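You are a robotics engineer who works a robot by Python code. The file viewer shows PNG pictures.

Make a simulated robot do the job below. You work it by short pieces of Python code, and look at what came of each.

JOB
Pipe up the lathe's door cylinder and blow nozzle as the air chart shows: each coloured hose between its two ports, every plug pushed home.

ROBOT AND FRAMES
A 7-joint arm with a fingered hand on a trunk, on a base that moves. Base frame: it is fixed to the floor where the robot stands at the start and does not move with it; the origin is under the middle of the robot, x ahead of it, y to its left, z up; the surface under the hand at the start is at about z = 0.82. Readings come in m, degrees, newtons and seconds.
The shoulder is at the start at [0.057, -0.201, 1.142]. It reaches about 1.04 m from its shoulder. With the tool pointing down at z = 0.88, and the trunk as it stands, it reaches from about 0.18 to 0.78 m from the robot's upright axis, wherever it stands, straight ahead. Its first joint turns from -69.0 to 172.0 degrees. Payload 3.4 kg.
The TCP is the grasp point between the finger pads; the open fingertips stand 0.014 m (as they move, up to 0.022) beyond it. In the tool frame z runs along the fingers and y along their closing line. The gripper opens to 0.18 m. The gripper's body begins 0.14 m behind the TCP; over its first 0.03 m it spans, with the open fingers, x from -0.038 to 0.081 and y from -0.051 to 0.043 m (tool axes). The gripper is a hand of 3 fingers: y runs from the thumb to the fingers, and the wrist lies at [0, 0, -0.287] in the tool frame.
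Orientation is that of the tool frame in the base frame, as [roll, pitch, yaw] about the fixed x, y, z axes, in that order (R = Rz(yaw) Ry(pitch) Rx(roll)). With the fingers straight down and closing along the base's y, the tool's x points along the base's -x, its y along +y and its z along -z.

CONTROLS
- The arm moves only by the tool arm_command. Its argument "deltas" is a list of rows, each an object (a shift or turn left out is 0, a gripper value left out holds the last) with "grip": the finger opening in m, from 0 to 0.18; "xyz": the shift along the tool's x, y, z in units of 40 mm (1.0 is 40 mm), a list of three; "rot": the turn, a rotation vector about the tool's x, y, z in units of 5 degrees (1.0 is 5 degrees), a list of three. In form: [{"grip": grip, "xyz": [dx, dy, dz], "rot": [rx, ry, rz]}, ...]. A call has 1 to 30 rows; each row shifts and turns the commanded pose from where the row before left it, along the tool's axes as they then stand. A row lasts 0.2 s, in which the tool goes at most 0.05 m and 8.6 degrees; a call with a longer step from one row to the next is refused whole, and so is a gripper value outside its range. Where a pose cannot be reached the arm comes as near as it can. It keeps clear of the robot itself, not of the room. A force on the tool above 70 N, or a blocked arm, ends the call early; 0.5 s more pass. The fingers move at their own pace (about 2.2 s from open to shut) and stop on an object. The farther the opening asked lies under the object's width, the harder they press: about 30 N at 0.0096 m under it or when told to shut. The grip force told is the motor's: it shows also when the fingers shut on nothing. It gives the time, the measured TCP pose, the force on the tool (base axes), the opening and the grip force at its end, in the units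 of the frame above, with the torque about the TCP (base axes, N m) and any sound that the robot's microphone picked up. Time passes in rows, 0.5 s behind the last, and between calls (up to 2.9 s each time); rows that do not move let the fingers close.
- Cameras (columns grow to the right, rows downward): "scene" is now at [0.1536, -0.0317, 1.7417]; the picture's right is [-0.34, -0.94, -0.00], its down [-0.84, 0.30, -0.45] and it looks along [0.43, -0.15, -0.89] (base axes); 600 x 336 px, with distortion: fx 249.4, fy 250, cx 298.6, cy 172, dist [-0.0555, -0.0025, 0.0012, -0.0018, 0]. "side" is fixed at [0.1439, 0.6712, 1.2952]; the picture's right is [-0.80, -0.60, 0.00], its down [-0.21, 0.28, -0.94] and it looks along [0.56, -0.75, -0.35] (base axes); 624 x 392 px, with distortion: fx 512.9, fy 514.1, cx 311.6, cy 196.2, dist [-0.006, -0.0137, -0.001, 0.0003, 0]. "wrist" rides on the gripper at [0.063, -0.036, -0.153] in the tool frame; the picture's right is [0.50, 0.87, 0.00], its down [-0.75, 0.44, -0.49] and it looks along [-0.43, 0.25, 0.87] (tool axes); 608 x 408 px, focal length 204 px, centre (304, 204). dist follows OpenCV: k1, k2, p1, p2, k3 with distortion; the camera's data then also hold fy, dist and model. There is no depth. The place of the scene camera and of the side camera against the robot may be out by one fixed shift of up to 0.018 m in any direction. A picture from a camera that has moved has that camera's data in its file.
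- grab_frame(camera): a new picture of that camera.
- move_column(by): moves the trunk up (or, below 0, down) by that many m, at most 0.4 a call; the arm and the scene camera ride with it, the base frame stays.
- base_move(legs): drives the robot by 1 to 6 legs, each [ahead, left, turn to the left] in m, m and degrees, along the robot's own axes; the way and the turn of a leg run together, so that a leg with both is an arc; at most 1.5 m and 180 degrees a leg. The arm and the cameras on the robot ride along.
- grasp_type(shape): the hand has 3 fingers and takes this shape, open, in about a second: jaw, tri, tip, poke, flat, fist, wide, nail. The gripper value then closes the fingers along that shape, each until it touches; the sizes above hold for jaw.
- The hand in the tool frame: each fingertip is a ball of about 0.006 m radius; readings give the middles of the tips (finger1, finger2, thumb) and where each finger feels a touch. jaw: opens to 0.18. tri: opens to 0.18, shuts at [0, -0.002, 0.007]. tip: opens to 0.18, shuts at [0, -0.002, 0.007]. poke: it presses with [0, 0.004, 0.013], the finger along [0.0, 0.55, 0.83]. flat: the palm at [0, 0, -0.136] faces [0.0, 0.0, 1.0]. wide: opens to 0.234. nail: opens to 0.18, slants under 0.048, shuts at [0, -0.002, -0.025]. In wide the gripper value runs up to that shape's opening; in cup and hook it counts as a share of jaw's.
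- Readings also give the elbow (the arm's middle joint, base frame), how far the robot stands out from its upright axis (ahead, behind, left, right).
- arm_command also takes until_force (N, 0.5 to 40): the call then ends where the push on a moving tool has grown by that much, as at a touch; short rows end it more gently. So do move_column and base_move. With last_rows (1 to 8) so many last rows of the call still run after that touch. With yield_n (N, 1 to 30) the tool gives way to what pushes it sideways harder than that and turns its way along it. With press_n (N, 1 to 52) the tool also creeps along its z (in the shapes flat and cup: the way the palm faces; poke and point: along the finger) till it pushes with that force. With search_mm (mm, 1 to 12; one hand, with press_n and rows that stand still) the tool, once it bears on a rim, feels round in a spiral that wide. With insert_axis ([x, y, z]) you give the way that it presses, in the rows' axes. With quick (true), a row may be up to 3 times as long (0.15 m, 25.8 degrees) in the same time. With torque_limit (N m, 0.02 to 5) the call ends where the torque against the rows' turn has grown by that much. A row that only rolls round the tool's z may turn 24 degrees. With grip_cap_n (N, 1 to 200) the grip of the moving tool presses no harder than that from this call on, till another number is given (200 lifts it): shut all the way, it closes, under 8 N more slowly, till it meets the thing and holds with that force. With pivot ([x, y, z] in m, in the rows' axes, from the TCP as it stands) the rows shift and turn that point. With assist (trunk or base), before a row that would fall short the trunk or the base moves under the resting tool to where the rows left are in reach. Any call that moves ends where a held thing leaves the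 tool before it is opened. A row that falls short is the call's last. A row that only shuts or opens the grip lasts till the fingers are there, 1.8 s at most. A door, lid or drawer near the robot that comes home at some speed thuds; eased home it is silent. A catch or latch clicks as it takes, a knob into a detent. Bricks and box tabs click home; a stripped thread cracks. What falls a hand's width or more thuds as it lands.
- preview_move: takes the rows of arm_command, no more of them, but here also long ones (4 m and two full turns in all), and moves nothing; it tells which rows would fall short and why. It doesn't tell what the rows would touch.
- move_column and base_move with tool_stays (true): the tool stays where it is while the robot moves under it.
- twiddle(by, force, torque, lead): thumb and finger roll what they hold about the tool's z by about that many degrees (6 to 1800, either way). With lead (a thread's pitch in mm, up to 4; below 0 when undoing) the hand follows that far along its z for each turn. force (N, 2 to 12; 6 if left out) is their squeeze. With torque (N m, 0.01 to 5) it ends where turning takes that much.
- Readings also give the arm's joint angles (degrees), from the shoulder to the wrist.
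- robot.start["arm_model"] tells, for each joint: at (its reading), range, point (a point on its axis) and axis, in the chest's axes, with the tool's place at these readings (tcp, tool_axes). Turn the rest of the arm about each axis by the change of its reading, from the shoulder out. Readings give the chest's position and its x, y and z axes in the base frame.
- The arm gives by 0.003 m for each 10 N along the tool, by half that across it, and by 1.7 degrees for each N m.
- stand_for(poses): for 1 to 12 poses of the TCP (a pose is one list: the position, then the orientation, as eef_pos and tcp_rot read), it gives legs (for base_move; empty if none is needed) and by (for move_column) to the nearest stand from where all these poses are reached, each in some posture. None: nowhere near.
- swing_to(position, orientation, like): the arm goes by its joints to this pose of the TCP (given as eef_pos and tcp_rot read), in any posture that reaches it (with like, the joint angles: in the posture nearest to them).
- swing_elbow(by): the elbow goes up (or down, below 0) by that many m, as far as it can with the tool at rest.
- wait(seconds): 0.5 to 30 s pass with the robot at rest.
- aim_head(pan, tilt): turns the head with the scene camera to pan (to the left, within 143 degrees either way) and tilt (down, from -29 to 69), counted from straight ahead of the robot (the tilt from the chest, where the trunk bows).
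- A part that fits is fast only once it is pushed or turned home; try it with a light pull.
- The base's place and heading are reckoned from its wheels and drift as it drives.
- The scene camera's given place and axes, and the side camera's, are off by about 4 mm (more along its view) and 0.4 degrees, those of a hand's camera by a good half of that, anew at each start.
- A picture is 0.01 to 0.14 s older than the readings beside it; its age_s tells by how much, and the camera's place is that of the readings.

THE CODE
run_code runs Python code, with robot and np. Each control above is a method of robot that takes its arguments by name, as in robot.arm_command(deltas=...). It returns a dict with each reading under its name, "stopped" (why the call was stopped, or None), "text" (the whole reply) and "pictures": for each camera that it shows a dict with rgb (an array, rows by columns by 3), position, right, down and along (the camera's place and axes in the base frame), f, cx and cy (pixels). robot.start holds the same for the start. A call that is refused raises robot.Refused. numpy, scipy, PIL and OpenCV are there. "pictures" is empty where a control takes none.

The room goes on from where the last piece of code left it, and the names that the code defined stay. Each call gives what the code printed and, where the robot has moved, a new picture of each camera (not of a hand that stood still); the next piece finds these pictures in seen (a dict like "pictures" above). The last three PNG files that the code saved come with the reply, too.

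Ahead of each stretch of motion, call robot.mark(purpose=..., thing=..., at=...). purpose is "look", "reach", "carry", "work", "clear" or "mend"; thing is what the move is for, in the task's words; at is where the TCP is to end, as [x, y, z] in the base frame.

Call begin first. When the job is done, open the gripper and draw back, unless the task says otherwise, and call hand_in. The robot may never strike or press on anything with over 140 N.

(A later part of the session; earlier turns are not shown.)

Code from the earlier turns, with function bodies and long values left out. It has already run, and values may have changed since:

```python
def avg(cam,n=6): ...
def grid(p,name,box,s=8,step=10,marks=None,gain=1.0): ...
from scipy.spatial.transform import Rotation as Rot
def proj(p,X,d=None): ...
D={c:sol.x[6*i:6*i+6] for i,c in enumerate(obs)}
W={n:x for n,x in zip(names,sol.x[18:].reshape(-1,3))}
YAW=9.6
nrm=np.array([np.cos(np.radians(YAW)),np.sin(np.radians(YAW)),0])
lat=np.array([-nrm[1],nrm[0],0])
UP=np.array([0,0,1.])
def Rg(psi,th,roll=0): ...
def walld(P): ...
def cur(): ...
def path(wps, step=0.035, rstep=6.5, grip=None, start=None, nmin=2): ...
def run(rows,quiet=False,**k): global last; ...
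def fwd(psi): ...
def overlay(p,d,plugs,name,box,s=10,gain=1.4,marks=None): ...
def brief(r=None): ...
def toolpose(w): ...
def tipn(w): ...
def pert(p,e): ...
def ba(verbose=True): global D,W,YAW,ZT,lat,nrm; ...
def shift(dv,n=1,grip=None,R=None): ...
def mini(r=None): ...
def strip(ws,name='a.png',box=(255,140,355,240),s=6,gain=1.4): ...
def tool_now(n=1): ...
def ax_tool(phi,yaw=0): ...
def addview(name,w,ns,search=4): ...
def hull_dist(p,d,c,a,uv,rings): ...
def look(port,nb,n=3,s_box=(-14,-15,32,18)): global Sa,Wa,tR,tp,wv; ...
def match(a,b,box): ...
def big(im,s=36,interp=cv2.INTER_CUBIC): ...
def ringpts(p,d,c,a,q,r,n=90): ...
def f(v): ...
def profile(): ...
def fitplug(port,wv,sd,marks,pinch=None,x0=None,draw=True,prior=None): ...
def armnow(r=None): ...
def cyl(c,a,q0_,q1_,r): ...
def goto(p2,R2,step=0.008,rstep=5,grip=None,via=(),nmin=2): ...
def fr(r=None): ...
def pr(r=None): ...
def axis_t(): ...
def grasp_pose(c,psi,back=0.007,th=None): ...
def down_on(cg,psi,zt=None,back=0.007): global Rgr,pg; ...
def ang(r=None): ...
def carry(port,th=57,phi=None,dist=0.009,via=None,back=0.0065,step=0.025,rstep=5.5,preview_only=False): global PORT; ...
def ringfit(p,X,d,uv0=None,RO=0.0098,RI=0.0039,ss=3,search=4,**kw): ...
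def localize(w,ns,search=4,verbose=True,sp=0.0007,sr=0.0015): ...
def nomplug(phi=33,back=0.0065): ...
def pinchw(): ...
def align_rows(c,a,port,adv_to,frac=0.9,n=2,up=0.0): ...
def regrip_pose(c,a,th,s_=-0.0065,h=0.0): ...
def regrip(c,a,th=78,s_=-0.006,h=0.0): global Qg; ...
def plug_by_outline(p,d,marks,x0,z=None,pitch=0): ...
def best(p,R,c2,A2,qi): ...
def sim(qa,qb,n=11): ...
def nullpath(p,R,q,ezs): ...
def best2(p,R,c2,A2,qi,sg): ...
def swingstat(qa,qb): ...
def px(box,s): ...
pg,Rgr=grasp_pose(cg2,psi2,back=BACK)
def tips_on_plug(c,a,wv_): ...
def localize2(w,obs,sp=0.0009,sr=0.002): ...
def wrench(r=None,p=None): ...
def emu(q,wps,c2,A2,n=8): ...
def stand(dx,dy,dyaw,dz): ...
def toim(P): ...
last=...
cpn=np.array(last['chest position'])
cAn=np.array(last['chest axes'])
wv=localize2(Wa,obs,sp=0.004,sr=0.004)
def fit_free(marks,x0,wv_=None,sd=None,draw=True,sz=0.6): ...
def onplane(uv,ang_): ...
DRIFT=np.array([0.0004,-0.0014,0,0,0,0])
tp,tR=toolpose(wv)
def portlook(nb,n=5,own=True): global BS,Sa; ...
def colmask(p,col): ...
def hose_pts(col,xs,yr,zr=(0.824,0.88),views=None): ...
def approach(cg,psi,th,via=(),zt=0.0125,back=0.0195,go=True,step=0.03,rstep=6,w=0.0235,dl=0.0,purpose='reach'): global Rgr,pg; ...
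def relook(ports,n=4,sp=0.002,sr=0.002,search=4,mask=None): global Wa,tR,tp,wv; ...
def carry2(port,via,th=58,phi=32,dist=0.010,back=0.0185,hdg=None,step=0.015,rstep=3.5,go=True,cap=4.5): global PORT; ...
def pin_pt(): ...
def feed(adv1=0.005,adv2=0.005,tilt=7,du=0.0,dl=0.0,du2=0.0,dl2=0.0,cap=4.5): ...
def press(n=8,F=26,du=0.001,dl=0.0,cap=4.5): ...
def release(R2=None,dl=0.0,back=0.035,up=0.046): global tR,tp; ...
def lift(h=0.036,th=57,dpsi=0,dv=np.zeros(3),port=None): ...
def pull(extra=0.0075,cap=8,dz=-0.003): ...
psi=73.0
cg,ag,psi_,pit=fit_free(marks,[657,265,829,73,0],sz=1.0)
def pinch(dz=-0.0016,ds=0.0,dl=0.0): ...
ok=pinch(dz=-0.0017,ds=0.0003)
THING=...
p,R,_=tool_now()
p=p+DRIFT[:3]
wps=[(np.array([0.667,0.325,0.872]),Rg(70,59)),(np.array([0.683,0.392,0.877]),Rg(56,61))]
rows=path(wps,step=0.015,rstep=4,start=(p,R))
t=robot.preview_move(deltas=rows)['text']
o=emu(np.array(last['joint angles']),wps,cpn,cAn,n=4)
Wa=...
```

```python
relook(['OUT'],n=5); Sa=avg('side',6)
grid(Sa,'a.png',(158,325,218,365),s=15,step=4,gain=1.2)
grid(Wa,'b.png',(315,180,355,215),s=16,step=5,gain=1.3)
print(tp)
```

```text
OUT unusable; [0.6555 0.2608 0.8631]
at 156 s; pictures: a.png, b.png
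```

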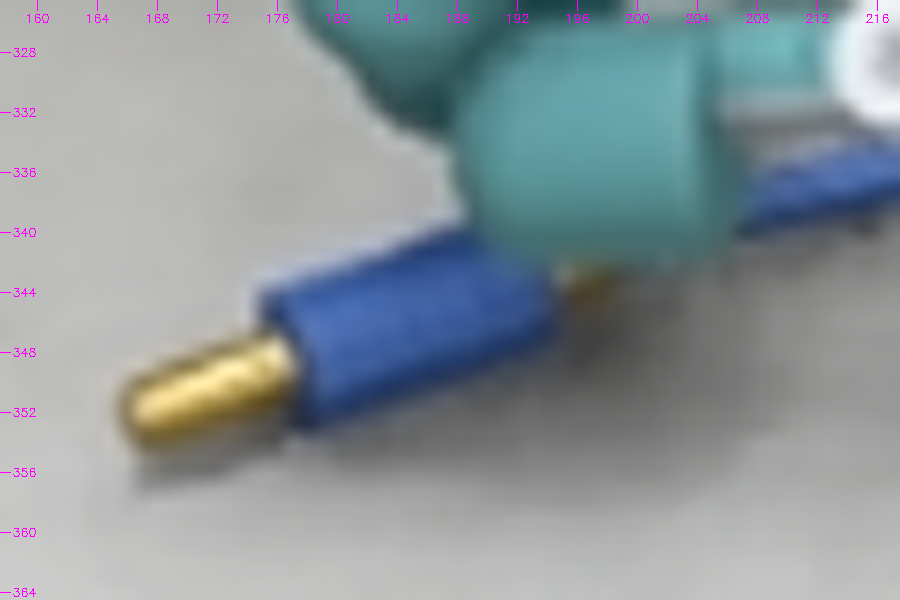

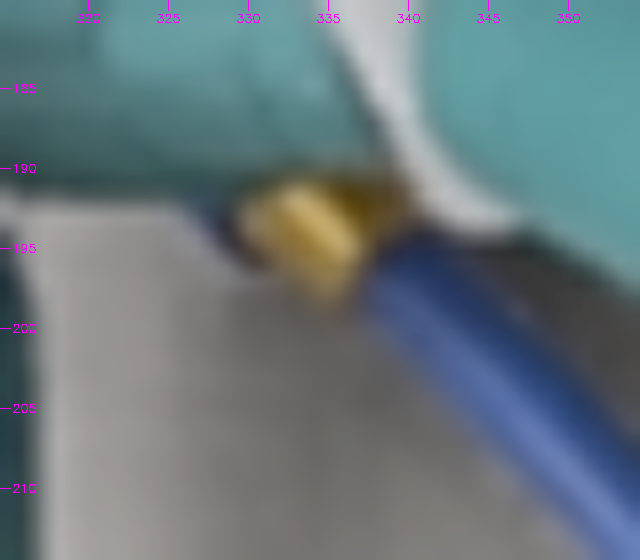

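```python
qw=px((315,180),16); qs=px((158,325),15)
marks=[('w','body',qw(205,245)),('w','body',qw(250,272)),('w','fer',qw(325,315)),('w','pt',qw(392,268),-19.6),
 ('s','pin',qs(120,410)),('s','pin',qs(200,353)),('s','pin',qs(210,432)),('s','body',qs(290,278)),('s','body',qs(430,232)),('s','body',qs(340,422)),('s','body',qs(520,358))]
cg,ag,psi,pit=fit_free(marks,[660,273,828.5,72,0],sz=1.0)
THING='blue hose plug for regulator OUT, slipped onto the table'
def approach(cg,psi,th,via=(),zt=0.0122,back=0.0195,go=True,step=0.03,rstep=6,w=0.0235,dl=0.0,purpose='reach',hh=0.022):
    global pg,Rgr
    pg,Rgr=grasp_pose(cg+dl*np.cross(UP,fwd(psi)),psi,back=back,th=th); pg[2]=ZT+zt
    wps=list(via)+[(pg+hh*UP-0.003*fwd(psi),Rgr)]
    r1=path(wps,step=step,rstep=rstep,start=(tp,tR),nmin=3)
    r2=path([(pg+0.008*UP,Rgr),(pg,Rgr)],step=0.010,start=wps[-1])
    r1[0]['grip']=0.032; r2[0]['grip']=0.028; r2[-2]['grip']=w
    rows=r1+r2+[{},{}]
    t=robot.preview_move(deltas=rows)['text']; o=emu(np.array(last['joint angles']),wps+[(pg,Rgr)],cpn,cAn,n=5)
    print(len(rows),t.split('\n')[0],'| emu',o[-1][0].round(),'min wall %.3f'%min(walld(k[2][3]) for k in o),'min elbow z %.2f'%min(k[2][3,2] for k in o))
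    if go and t.startswith('every'):
        robot.mark(purpose=purpose,thing=THING,at=[float(v) for v in pg])
        run(rows,quiet=True,grip_cap_n=3); mini(); print('mean',last.get('mean force'),last['joint angles'])
        return True
if approach(cg,psi,54,back=0.0075,w=0.024,step=0.02,purpose='mend',hh=0.026):
    relook(['OUT']); tips_on_plug(cg,ag,wv)
    overlay(wv,D['wrist'],[(cg,ag)],'a.png',(268,145,335,215),s=11,gain=1.4)
```

```text
centre,yaw,pitch [665.2 270.6 828.6  69.9  -0.2] res [-1.  -0.   0.   0.3  0.3 -1.3 -0.9  5.5  0.4  1.3  0.7  0.4 -0.  -0.3]
9 every row is in reach | emu [ 117.   44. -112.  107.  -87.   21.    2.] min wall 0.288 min elbow z 1.09
158.1 w 0.0235 F 0.1 ft [-0.7, 1.0, 3.2] tips [[15.8, 7.5, 7.0], [-15.7, 8.0, 7.4], [0.0, -19.5, 6.7]] touch [[0.0215, 0.0163, 0.0071], [-0.0218, 0.016, 0.0078], None] None
mean [0.13, 0.07, 2.86] [118.3, 43.7, -111.2, 107.8, -89.5, 21.5, 5.4]
OUT [2.8 0.4] 6.6; pert [ 0.0009 -0.0006 -0.0008 -0.001  -0.     -0.0011] res [ 0.2 -0.1]
tips on plug (s,left,up) [[-7.9, -17.0, -1.7], [-7.8, 14.5, -2.3], [7.6, -1.2, 20.5]]
at 158 s; pictures: scene, wrist, side, b.png, a.png
```

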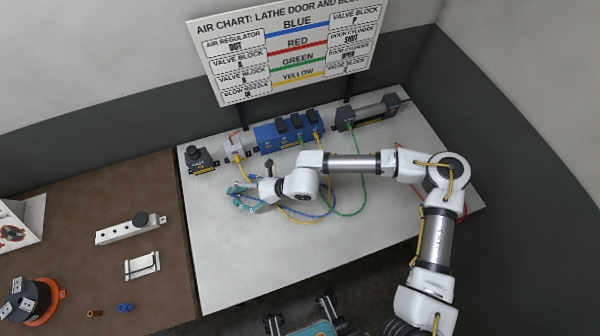

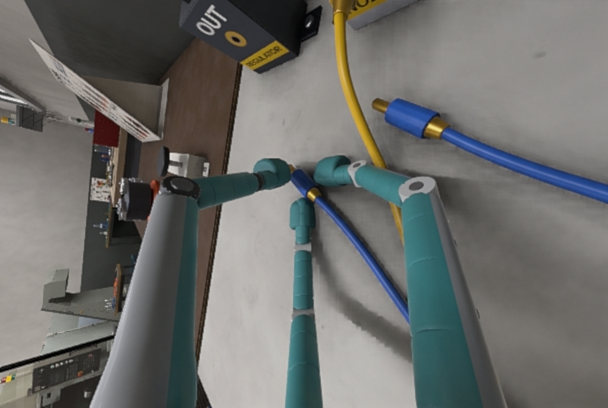

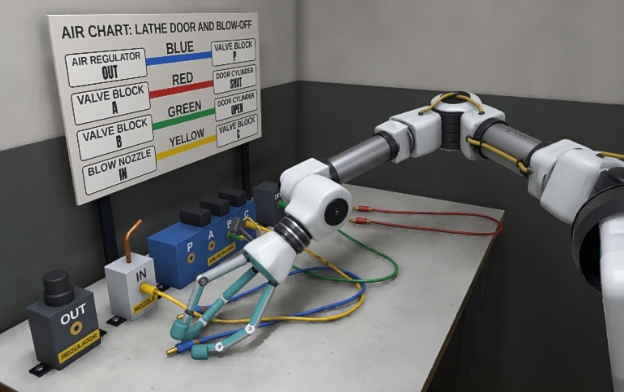

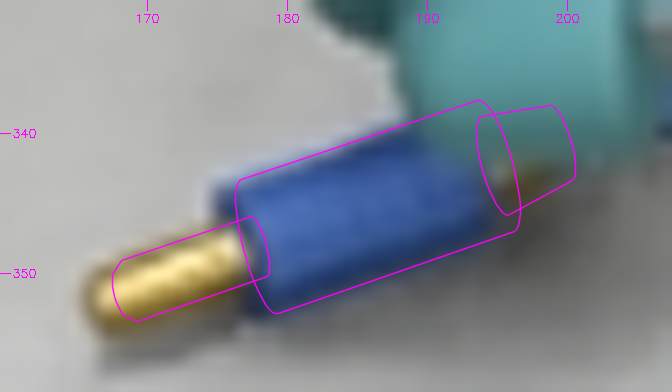

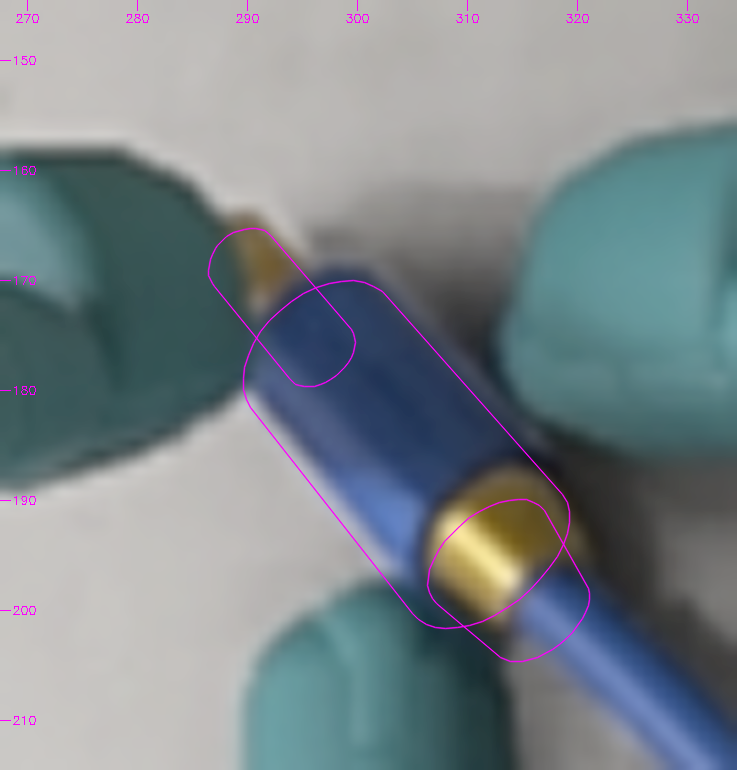

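```python
def pinchB(dz=-0.0014,ds=0.0,dl=0.0):
    l=np.cross(UP,fwd(psi)); d=ds*fwd(psi)+dl*l
    run(shift(dz*UP+d,1,grip=0.017)+[{'grip':0.002},{},{}],quiet=True,grip_cap_n=3.5); mini()
    T_=np.array(last['fingertips']); sep=T_[0,0]-T_[1,0]; print('sep',round(sep*1000,1))
    return 0.0215<sep<0.027 and last['finger_force']>1.5
def lift(h=0.036,th=57,dpsi=0,dv=np.zeros(3),port=None,cap=3.7):
    robot.mark(purpose='carry',thing=THING,at=[float(v) for v in W[port]-0.05*nrm+0.008*UP])
    p,R,_=tool_now()
    rows=path([(p+0.008*UP,R),(p+h*UP+dv,Rg(psi+dpsi,th))],step=0.009,rstep=3,start=(p,R))
    run(rows+[{}],quiet=True,grip_cap_n=cap); mini(); print(len(rows),fr())
    return not last['stopped']
ok=pinchB(dz=-0.0016,ds=0.0015)
Wa=avg('wrist',4); grid(Wa,'a.png',(268,145,335,215),s=9,step=5,gain=1.4)
if ok:
    THING='blue hose plug to regulator OUT'
    lift(h=0.02,dv=0.025*fwd(psi),port='OUT')
    Wa=avg('wrist',4); grid(Wa,'b.png',(268,145,335,215),s=9,step=5,gain=1.4)
```

```text
159.8 w 0.0145 F 3.8 ft [-0.5, -0.4, 2.2] tips [[11.9, 4.8, 6.2], [-12.1, 4.8, 6.3], [0.0, -11.3, 5.6]] touch [[0.0063, 0.0049, 0.0074], [-0.0074, 0.0042, 0.0072], [-0.0004, -0.0072, 0.0085]] None
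sep 24.0
161.3 w 0.0134 F 3.8 ft [0.0, -0.6, -0.6] tips [[11.9, 4.8, 6.2], [-12.1, 4.8, 6.3], [0.2, -10.0, 6.4]] touch [[0.0073, 0.0051, 0.007], [-0.0067, 0.0049, 0.007], [0.0001, -0.0045, 0.0088]] None
5 [-0.1 -0.6 -0.6]
at 161 s; pictures: scene, wrist, side, a.png, b.png
```

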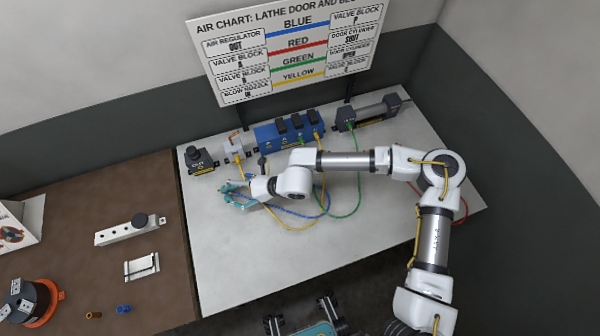

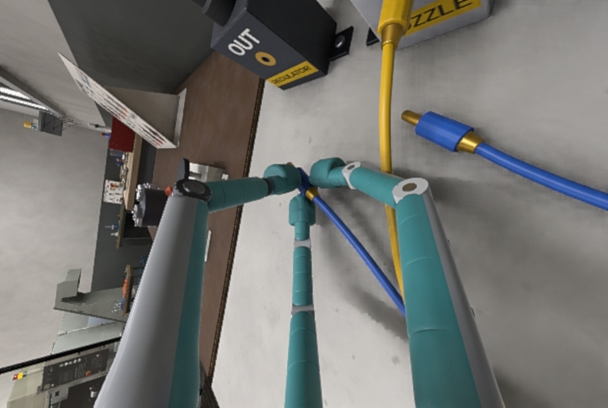

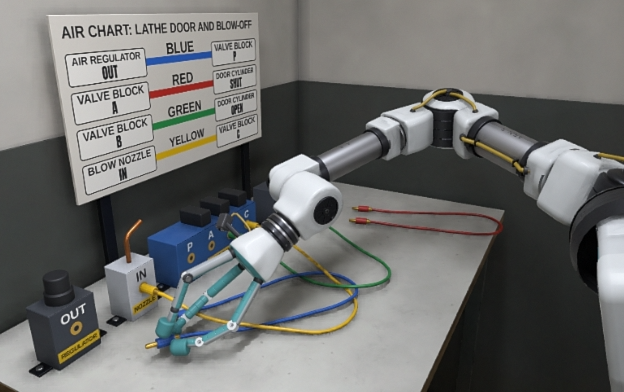

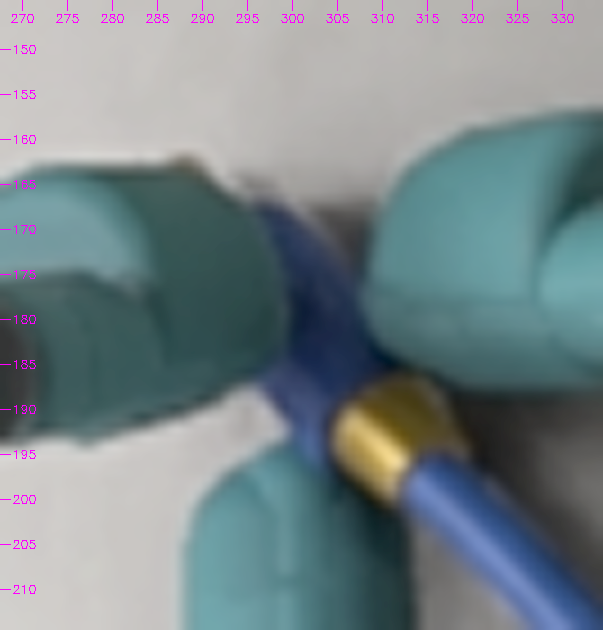

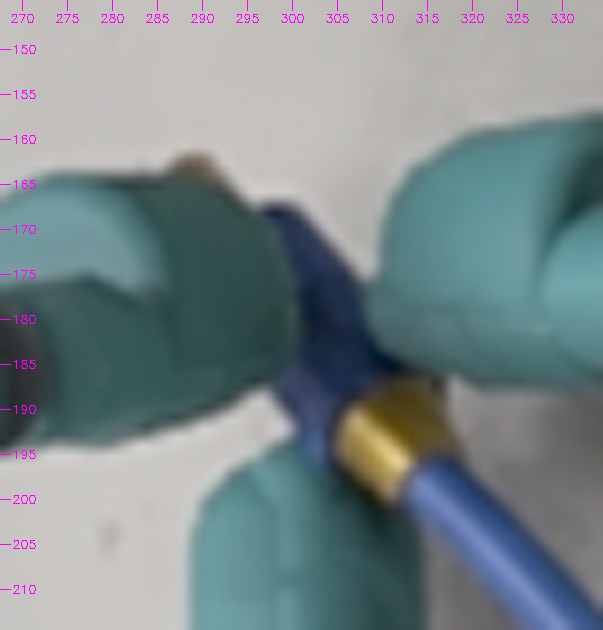

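```python
p,R,_=tool_now(); p=p+DRIFT[:3]
wps=[(np.array([0.681,0.345,0.864]),Rg(68,57)),(np.array([0.697,0.400,0.873]),Rg(55,58))]
rows=path(wps,step=0.014,rstep=4,start=(p,R))
t=robot.preview_move(deltas=rows)['text']; print(len(rows),t.split('\n')[0])
if t.startswith('every'):
    run(rows+[{}],quiet=True); mini(); print(fr(),last['joint angles'])
    Wa=avg('wrist',4); grid(Wa,'b.png',(268,145,335,215),s=9,step=5,gain=1.4)
```

```text
10 every row is in reach
164.0 w 0.0125 F 3.2 ft [-1.2, -0.5, -0.7] tips [[11.9, 4.8, 6.2], [-12.1, 4.8, 6.3], [0.2, -10.0, 6.4]] touch [[0.0073, 0.0045, 0.0068], [-0.0074, 0.0047, 0.0072], [-0.0005, -0.0047, 0.009]] None
[-1.3 -0.3 -0.7] [117.1, 20.9, -99.9, 99.1, -125.8, 38.4, 56.5]
at 164 s; pictures: scene, wrist, side, b.png
```

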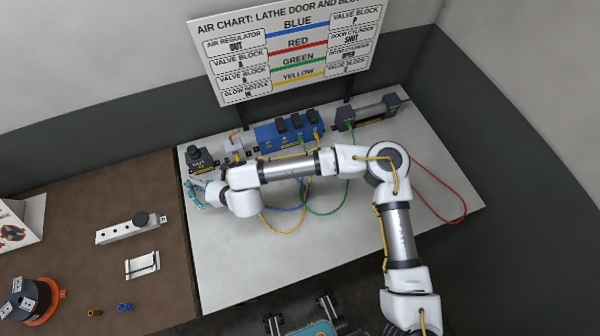

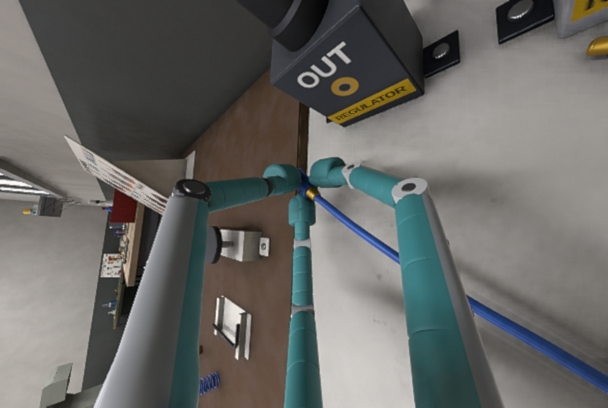

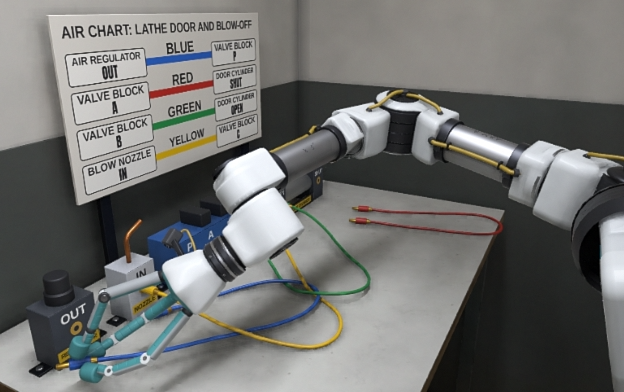

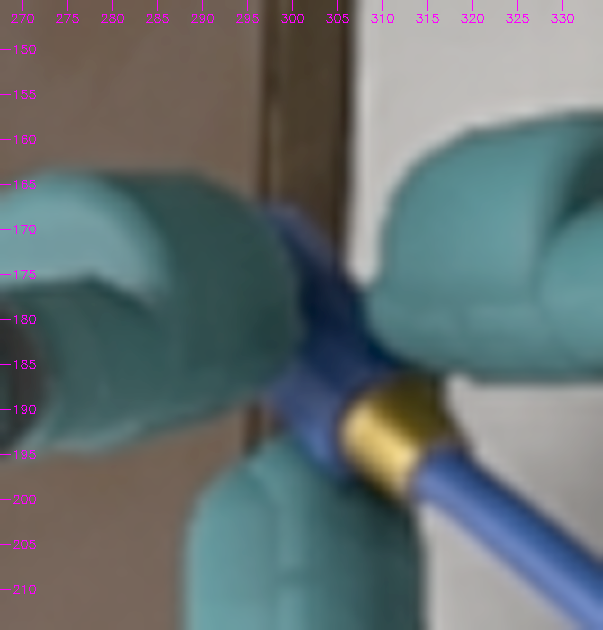

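```python
if carry2('OUT',[((0.703,0.385,0.876),0.55)],th=59,phi=31,back=0.0095,dist=0.011,hdg=YAW-2,step=0.012,rstep=5,cap=3.7):
    portlook(['IN'],own=True)
```

```text
12 [0.722 0.369 0.877] every row is in reach | emu [ 116.    1.  -96.   91. -139.   89.   96.] min wall 0.446 min elbow z 1.11
169.8 w 0.012 F 3.2 ft [-1.1, 0.4, -0.3] tips [[12.9, 4.4, 7.6], [-10.6, 5.4, 7.5], [-0.5, -8.9, 5.6]] touch [[0.0079, 0.0046, 0.007], [-0.0069, 0.0049, 0.0078], [-0.0002, -0.0045, 0.0096]] None
[-1.   0.6 -0.3] [116.0, 0.3, -94.9, 91.7, -138.8, 90.0, 96.0]
OUT [ 0.5 -0.2] 4.9; IN unusable; pert [ 0.0002 -0.0003  0.0001 -0.0001 -0.0002 -0.0003] res [ 0.  -0.1]
TCP from port [-53.    0.5   6.6] ring px wrist [283.6 159.5] side [ 75.9 327.7]
side box (65, 314, 111, 344, 17)
at 170 s; pictures: scene, wrist, side, a.png, b.png
```

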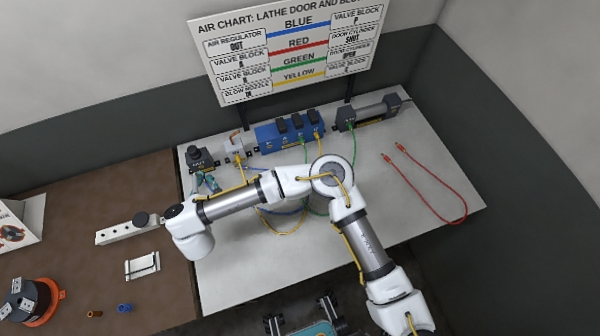

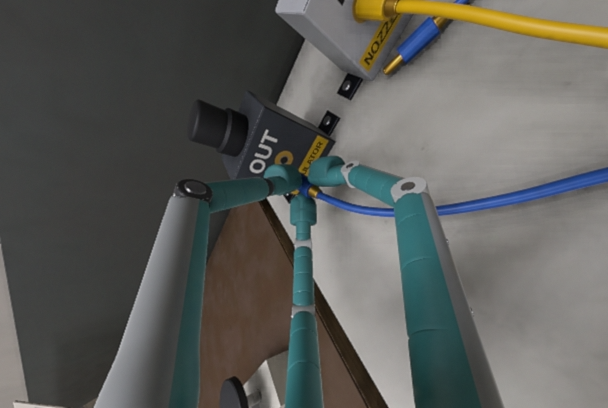

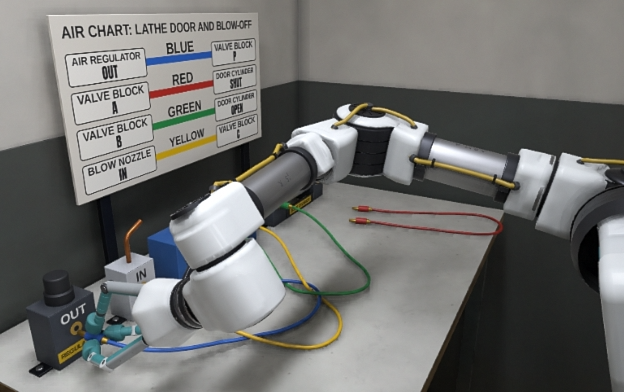

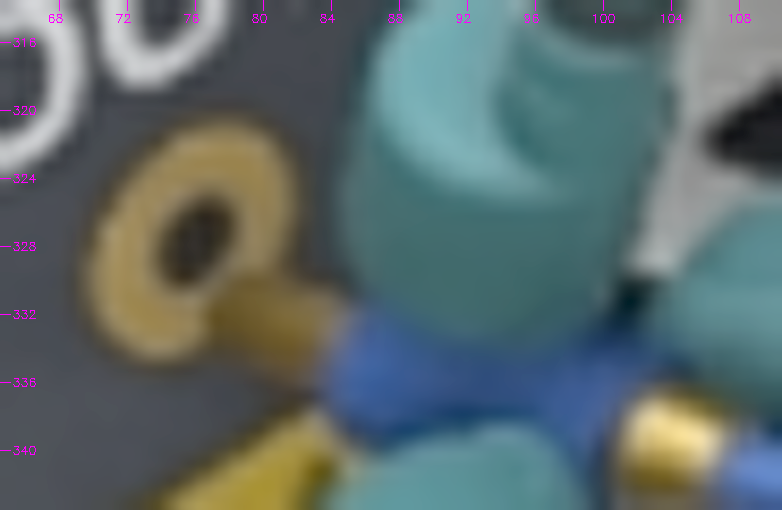

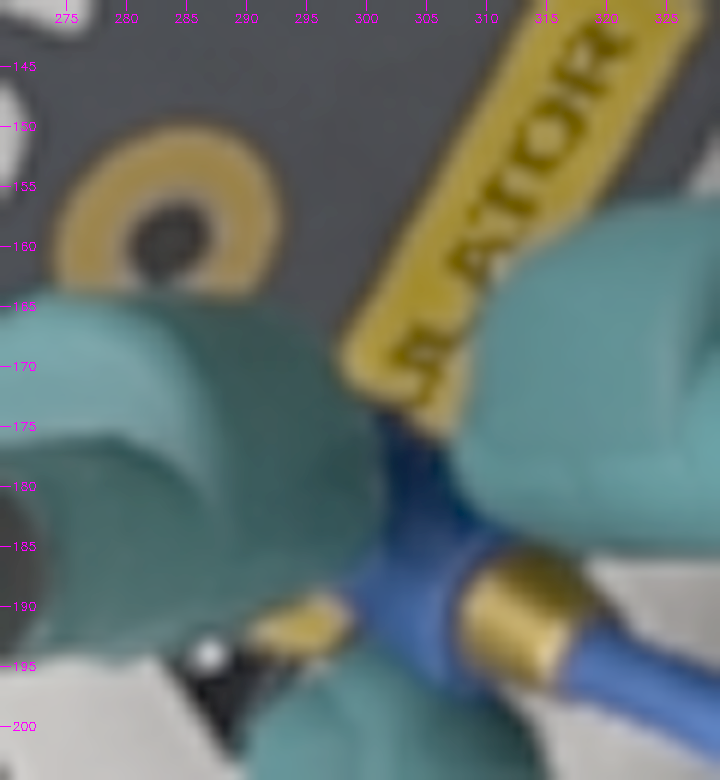

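```python
qs=px((65,314),17)
marks=[('w','body',(300.5,172.7),0.5),('w','body',(306,176),0.5),('w','body',(297.5,189),0.6),('w','body',(303,194.5),0.5),('w','body',(308,197.4),0.5),('w','fer',(315,197.4),0.5),('w','fer',(320.5,189),0.6),('w','pt',(318.2,193.2),-19.6,0.6),
 ('s','pt',qs(207,316),27.5,0.4),('s','pin',qs(280,275),0.4),('s','pin',qs(270,365),0.4),('s','body',qs(322,380),0.5),('s','body',qs(372,298),0.5),('s','body',qs(375,448),0.7),('s','pt',qs(722,460),-19.6,0.6)]
x,c_,a_=fitplug('OUT',wv,Sa,marks,pinch=pin_pt(),x0=[-10,8,0,12,0])
print('axis in tool',tR.T@a_)
```

```text
tip along,left,up [mm], yaw,pitch [-12.7   7.8   2.6  12.8   7.4] +- [0.5 0.5 0.6 0.8 1. ] res [ 0.9  0.5  0.9  0.3 -2.   0.9  0.9 -0.  -0.5 -1.2 -0.7  2.1 -1.2  0.9 -0.4  0.3 -0.7 -0.5  0.3  0.4  0.  -0.5  1.3]
pinch along plug -9.5
axis in tool [-0.2548 -0.6022  0.7566]
at 170 s; pictures: a.png, b.png
```

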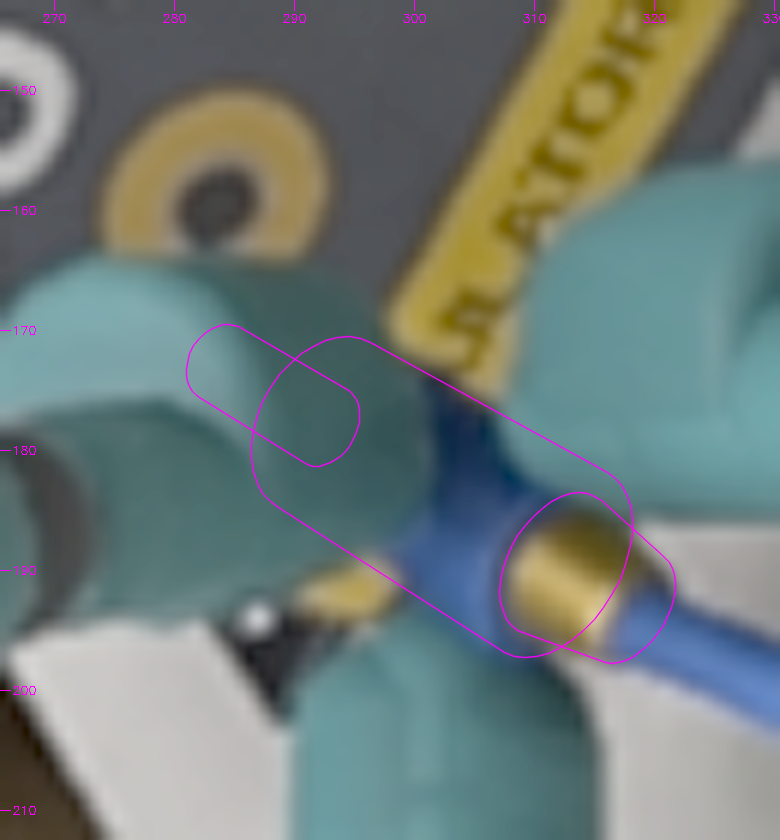

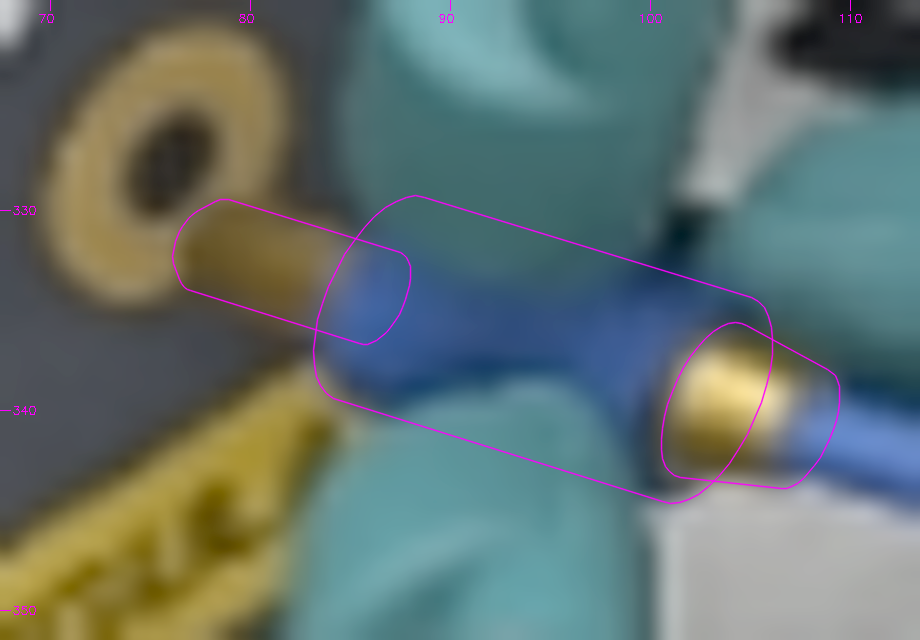

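```python
rows,p2,R2=align_rows(c_,a_,'OUT',-0.003,frac=0.85,n=3,up=0.0)
t=robot.preview_move(deltas=rows)['text']; print(len(rows),t.split('\n')[0],emu(np.array(last['joint angles']),[(p2,R2)],cpn,cAn)[-1][0].round())
if t.startswith('every'):
    run(rows+[{}],quiet=True); mini(); print(fr(),last['joint angles'])
    portlook(['IN'],own=True)
```

```text
6 every row is in reach [ 115.   -5.  -92.   77. -133.   95.   94.]
171.6 w 0.0134 F 3.8 ft [0.2, -0.9, -0.5] tips [[12.9, 4.4, 7.6], [-10.6, 5.4, 7.5], [-0.5, -9.6, 4.2]] touch [[0.0074, 0.0047, 0.0075], [-0.0068, 0.0067, 0.0083], [-0.0008, -0.0038, 0.0087]] None
[ 0.  -0.9 -0.5] [115.2, -5.5, -91.8, 78.4, -133.3, 95.6, 94.4]
OUT unusable; IN unusable; TCP from port [-42.8   2.1   8. ] ring px wrist [282.3 169.6] side [ 75.9 327.7]
side box (65, 314, 111, 344, 17)
at 172 s; pictures: scene, wrist, side, a.png, b.png
```

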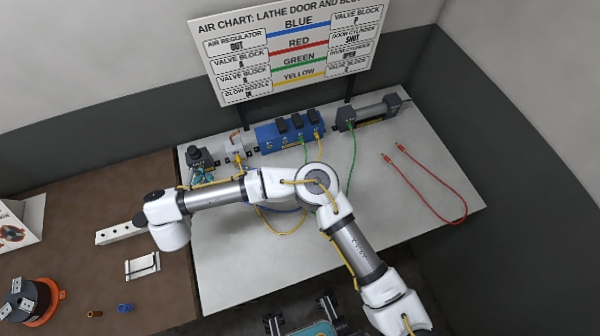

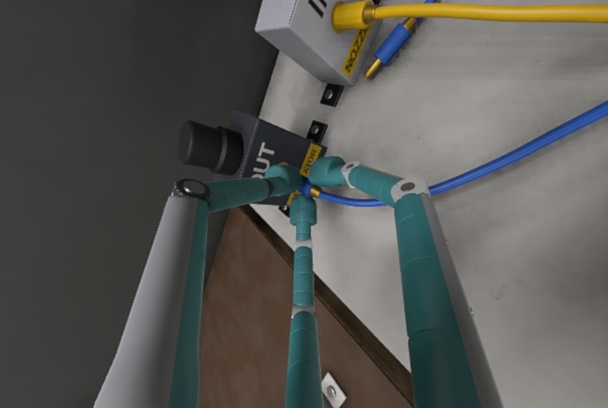

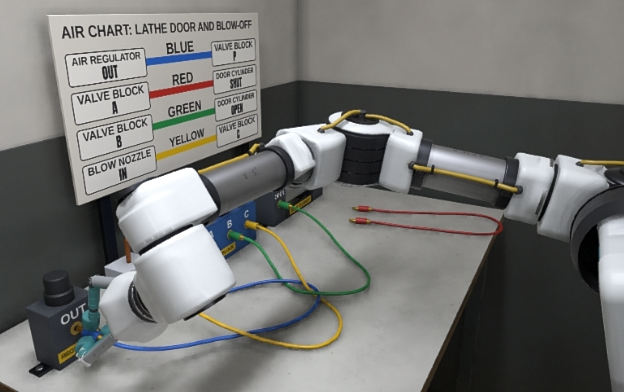

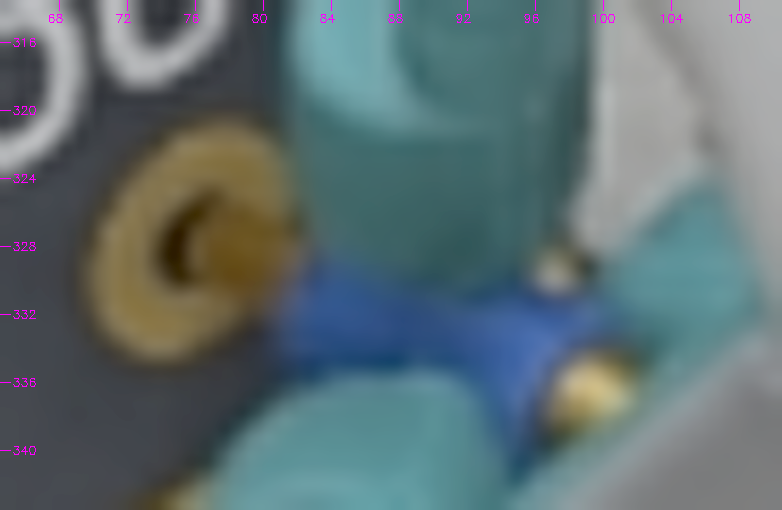

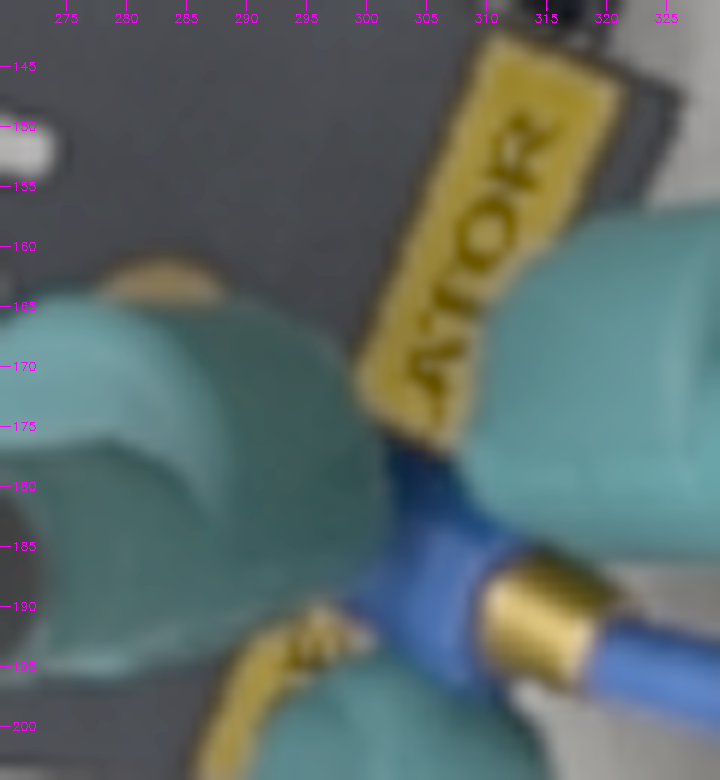

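```python
ang_=np.linspace(0,6.28,200); cir=proj(wv,W['OUT']+0.0098*(np.outer(np.cos(ang_),lat)+np.outer(np.sin(ang_),UP)),D['wrist'])
top=cir[np.argmin(cir[:,1])]; ch=cir[np.abs(cir[:,1]-(top[1]+3.0))<0.25]; print(top,ch[:,0].min(),ch[:,0].max())
off=np.array([282.9-(ch[:,0].min()+ch[:,0].max())/2,160.9-top[1]]); print(off)
wv=localize2(wv,{'OUT':(proj(wv,W['OUT'],D['wrist'])[0]+off,0.4)}); tp,tR=toolpose(wv)
qs=px((65,314),17)
marks=[('w','body',(301.5,175.3),0.5),('w','body',(306.5,177.4),0.5),('w','body',(298,189.8),0.6),('w','body',(304,194.8),0.5),('w','body',(309.5,197.3),0.5),('w','fer',(317,197.2),0.5),('w','fer',(321,189.3),0.6),('w','pt',(319.8,193.6),-19.6,0.6),
 ('s','pin',qs(193,250),0.4),('s','pin',qs(245,205),0.5),('s','pin',qs(232,297),0.5),('s','pt',qs(236,252),25,0.5),('s','body',qs(272,325),0.5),('s','body',qs(315,255),0.5),('s','body',qs(285,370),0.7),('s','pt',qs(592,392),-16.5,0.9)]
x,c_,a_=fitplug('OUT',wv,Sa,marks,pinch=pin_pt(),x0=[-3,0,0,4,1])
print('axis in tool',tR.T@a_)
```

```text
[283.9367 159.7251] 277.2458789016188 289.63649429762654
[-0.5412  1.1749]
pert [ 0.0002 -0.0008 -0.0002 -0.0006 -0.     -0.0007] res [ 0.2 -0.4]
tip along,left,up [mm], yaw,pitch [-4.1  1.5  2.4  3.2  4.8] +- [0.4 0.3 0.5 0.6 1.1] res [ 0.2  0.3 -1.7 -1.1 -2.4 -0.1 -0.6 -1.4 -1.6 -1.3 -0.8 -0.8  0.5  0.1 -0.1 -0.1  1.  -0.3  0.2  1.5  1.5  0.  -0.3  0.3]
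pinch along plug -7.8
axis in tool [-0.2767 -0.6419  0.7152]
at 172 s; pictures: a.png, b.png
```

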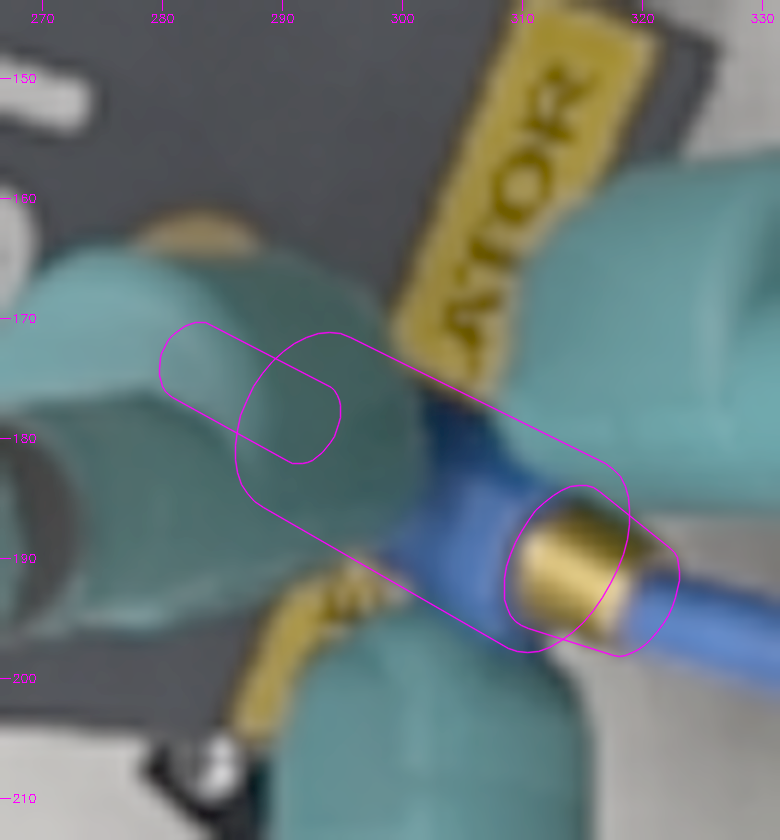

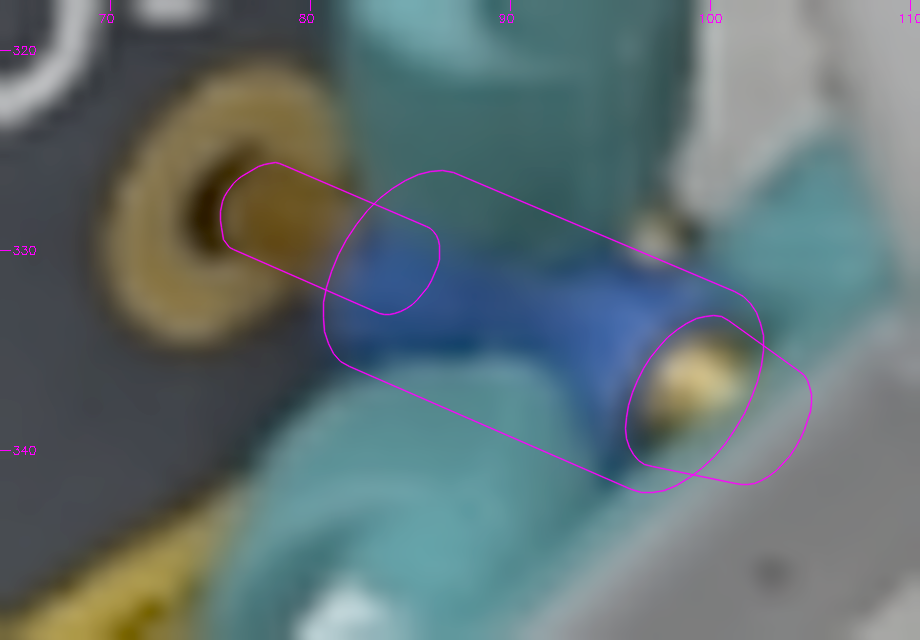

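```python
robot.mark(purpose='work',thing='push home: '+THING,at=[float(v) for v in tp+0.02*nrm])
rows=shift(0.002*nrm-0.0012*lat-0.0017*UP,1)+shift(0.004*nrm,2)+[{},{}]
run(rows,quiet=True,grip_cap_n=4.5); mini(); print(fr(),wrench())
portlook([],own=False)
```

```text
172.7 w 0.011 F 4.5 ft [-0.7, -1.3, 1.4] tips [[12.7, 3.5, 6.9], [-10.6, 5.4, 7.5], [-0.6, -7.5, 5.6]] touch [[0.0086, 0.0047, 0.0067], [-0.0069, 0.0066, 0.0094], [-0.0005, -0.0041, 0.0084]] None
[-0.6 -0.7 -0.3] (array([-0.9, -1.2,  1.4]), array([  3.,  78., 114.]))
TCP from port [-37.6  -0.5   6.8] ring px wrist [283.4 174. ] side [ 75.9 327.7]
side box (65, 314, 111, 344, 17)
at 173 s; pictures: scene, wrist, side, a.png, b.png
```

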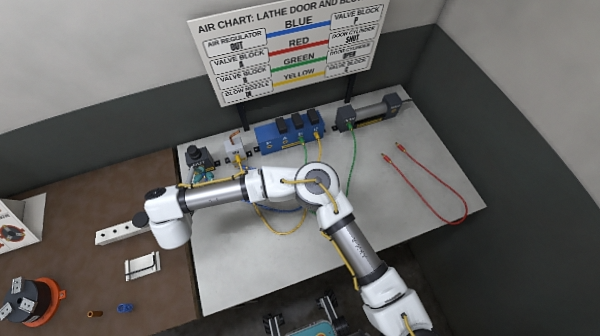

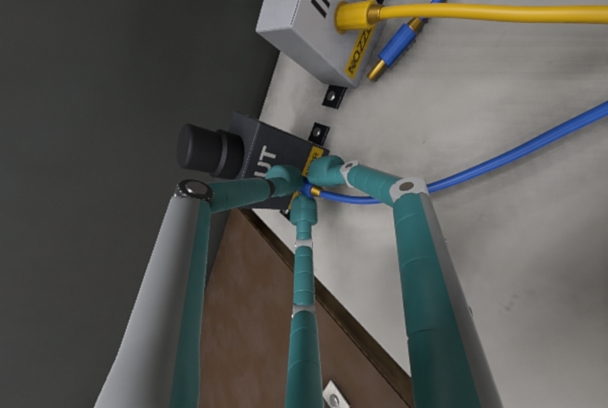

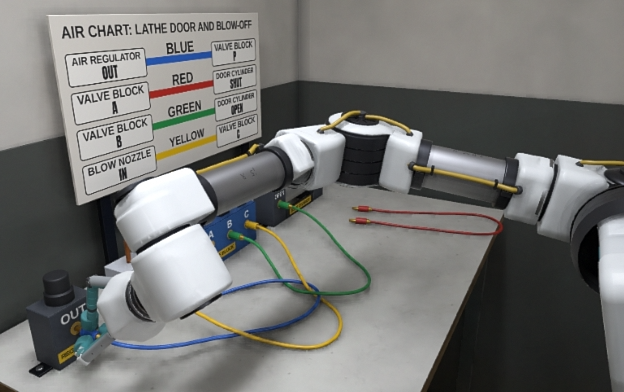

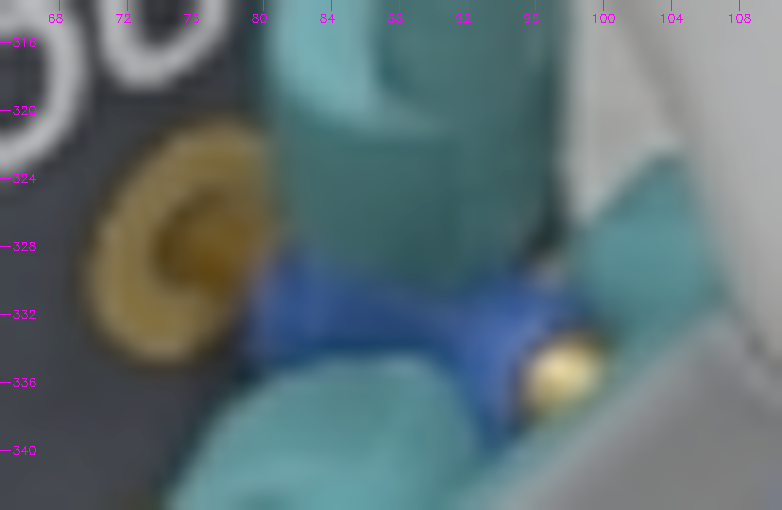

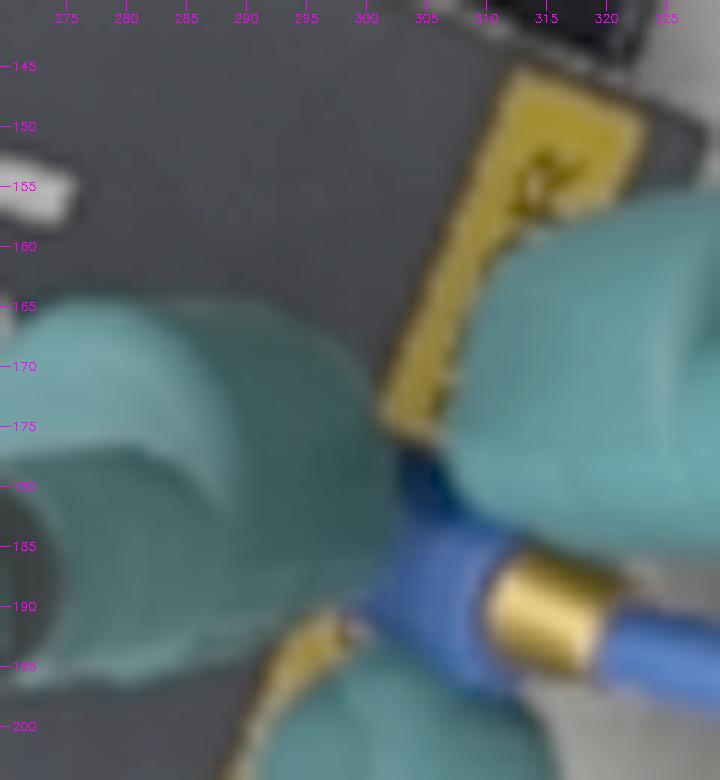

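```python
for s_ in (41,43,45): print(s_,proj(Sa,W['OUT']-s_/1000*nrm,D['side'])[0].round(1))
P0=W['OUT']-0.043*nrm; u0=proj(Sa,P0,D['side'])[0]
print('per mm left',(proj(Sa,P0+0.001*lat,D['side'])[0]-u0).round(2),'up',(proj(Sa,P0+0.001*UP,D['side'])[0]-u0).round(2))
# register on the label's corner seen in the previous, registered picture
wv=pert(Wa,DRIFT+np.array([0.0002,-0.0008,-0.0002,-0.0006,0,-0.0007])); tp,tR=toolpose(wv)
marks=[('w','body',(302.3,175.5),0.5),('w','body',(306,177),0.5),('w','body',(299,190.3),0.6),('w','body',(305,195),0.5),('w','body',(310.5,197.2),0.5),('w','fer',(317.5,196.5),0.5),('w','fer',(321.5,188.6),0.6),('w','pt',(320.3,192.8),-19.6,0.6),
 ('s','pt',(75.9,327.7),26.5,0.5),('s','body',qs(245,322),0.5),('s','body',qs(290,243),0.5),('s','body',qs(255,365),0.7),('s','pt',qs(565,376),-16.5,0.9)]
x,c_,a_=fitplug('OUT',wv,Sa,marks,pinch=None,x0=[1,0,0,4,3],draw=False)
q=pin_pt()-c_; print('pinch rel plug',(q@a_*1000).round(1),((q-(q@a_)*a_)*1000).round(1),'axis in tool',tR.T@a_)
```

```text
41 [ 96.2 336. ]
43 [ 97.2 336.4]
45 [ 98.2 336.8]
per mm left [-0.58  0.38] up [-0.1  -0.61]
tip along,left,up [mm], yaw,pitch [ 2.8 -0.4 -0.7  4.   5.5] +- [0.8 0.9 1.  1.4 1.5] res [ 0.3  0.4 -1.3 -0.8 -1.7  0.4  0.1 -1.8 -1.  -1.7 -0.3 -0.5  0.1  0.7  0.   0.1  1.3  2.3]
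pinch rel plug -9.1 [-0.2 -0.4  3. ] axis in tool [-0.2883 -0.6479  0.705 ]
at 173 s; pictures: none, as the robot has not moved
```

```python
Pp=pin_pt()
Q=Rot.from_euler('z',6,degrees=True).as_matrix()@Rot.from_rotvec(-lat*np.radians(12)).as_matrix()
d1=0.0015*nrm+0.003*UP+0.002*lat; pA=Pp+d1+Q@(tp-Pp); RA=Q@tR
rows=path([(pA,RA)],step=0.004,rstep=6,start=(tp,tR))
t=robot.preview_move(deltas=rows)['text']; print(len(rows),t.split('\n')[0])
if t.startswith('every'):
    run(rows+path([(pA+0.0055*nrm+0.0005*UP,RA)],step=0.004,start=(pA,RA))+[{},{}],quiet=True,grip_cap_n=5.5); mini(); print(fr(),wrench(),last['joint angles'])
    portlook([],own=False)
```

```text
4 every row is in reach
174.3 w 0.0071 F 5.6 ft [0.9, 0.0, -0.9] tips [[4.4, 1.9, 5.8], [-5.1, 2.5, 5.9], [0.7, -6.3, 5.3]] touch None stopped in row 6: the held thing left the tool; the commanded pose is now the measured one
[ 0.9 -0.1 -0.9] (array([ 0.9, -0.1, -0.9]), array([  1., -15.,  14.])) [115.5, -2.9, -97.0, 88.5, -143.5, 93.0, 101.6]
TCP from port [-36.1   0.1   9.3] ring px wrist [294.5 173.2] side [ 75.9 327.7]
side box (65, 314, 111, 344, 17)
at 175 s; pictures: scene, wrist, side, a.png, b.png
```

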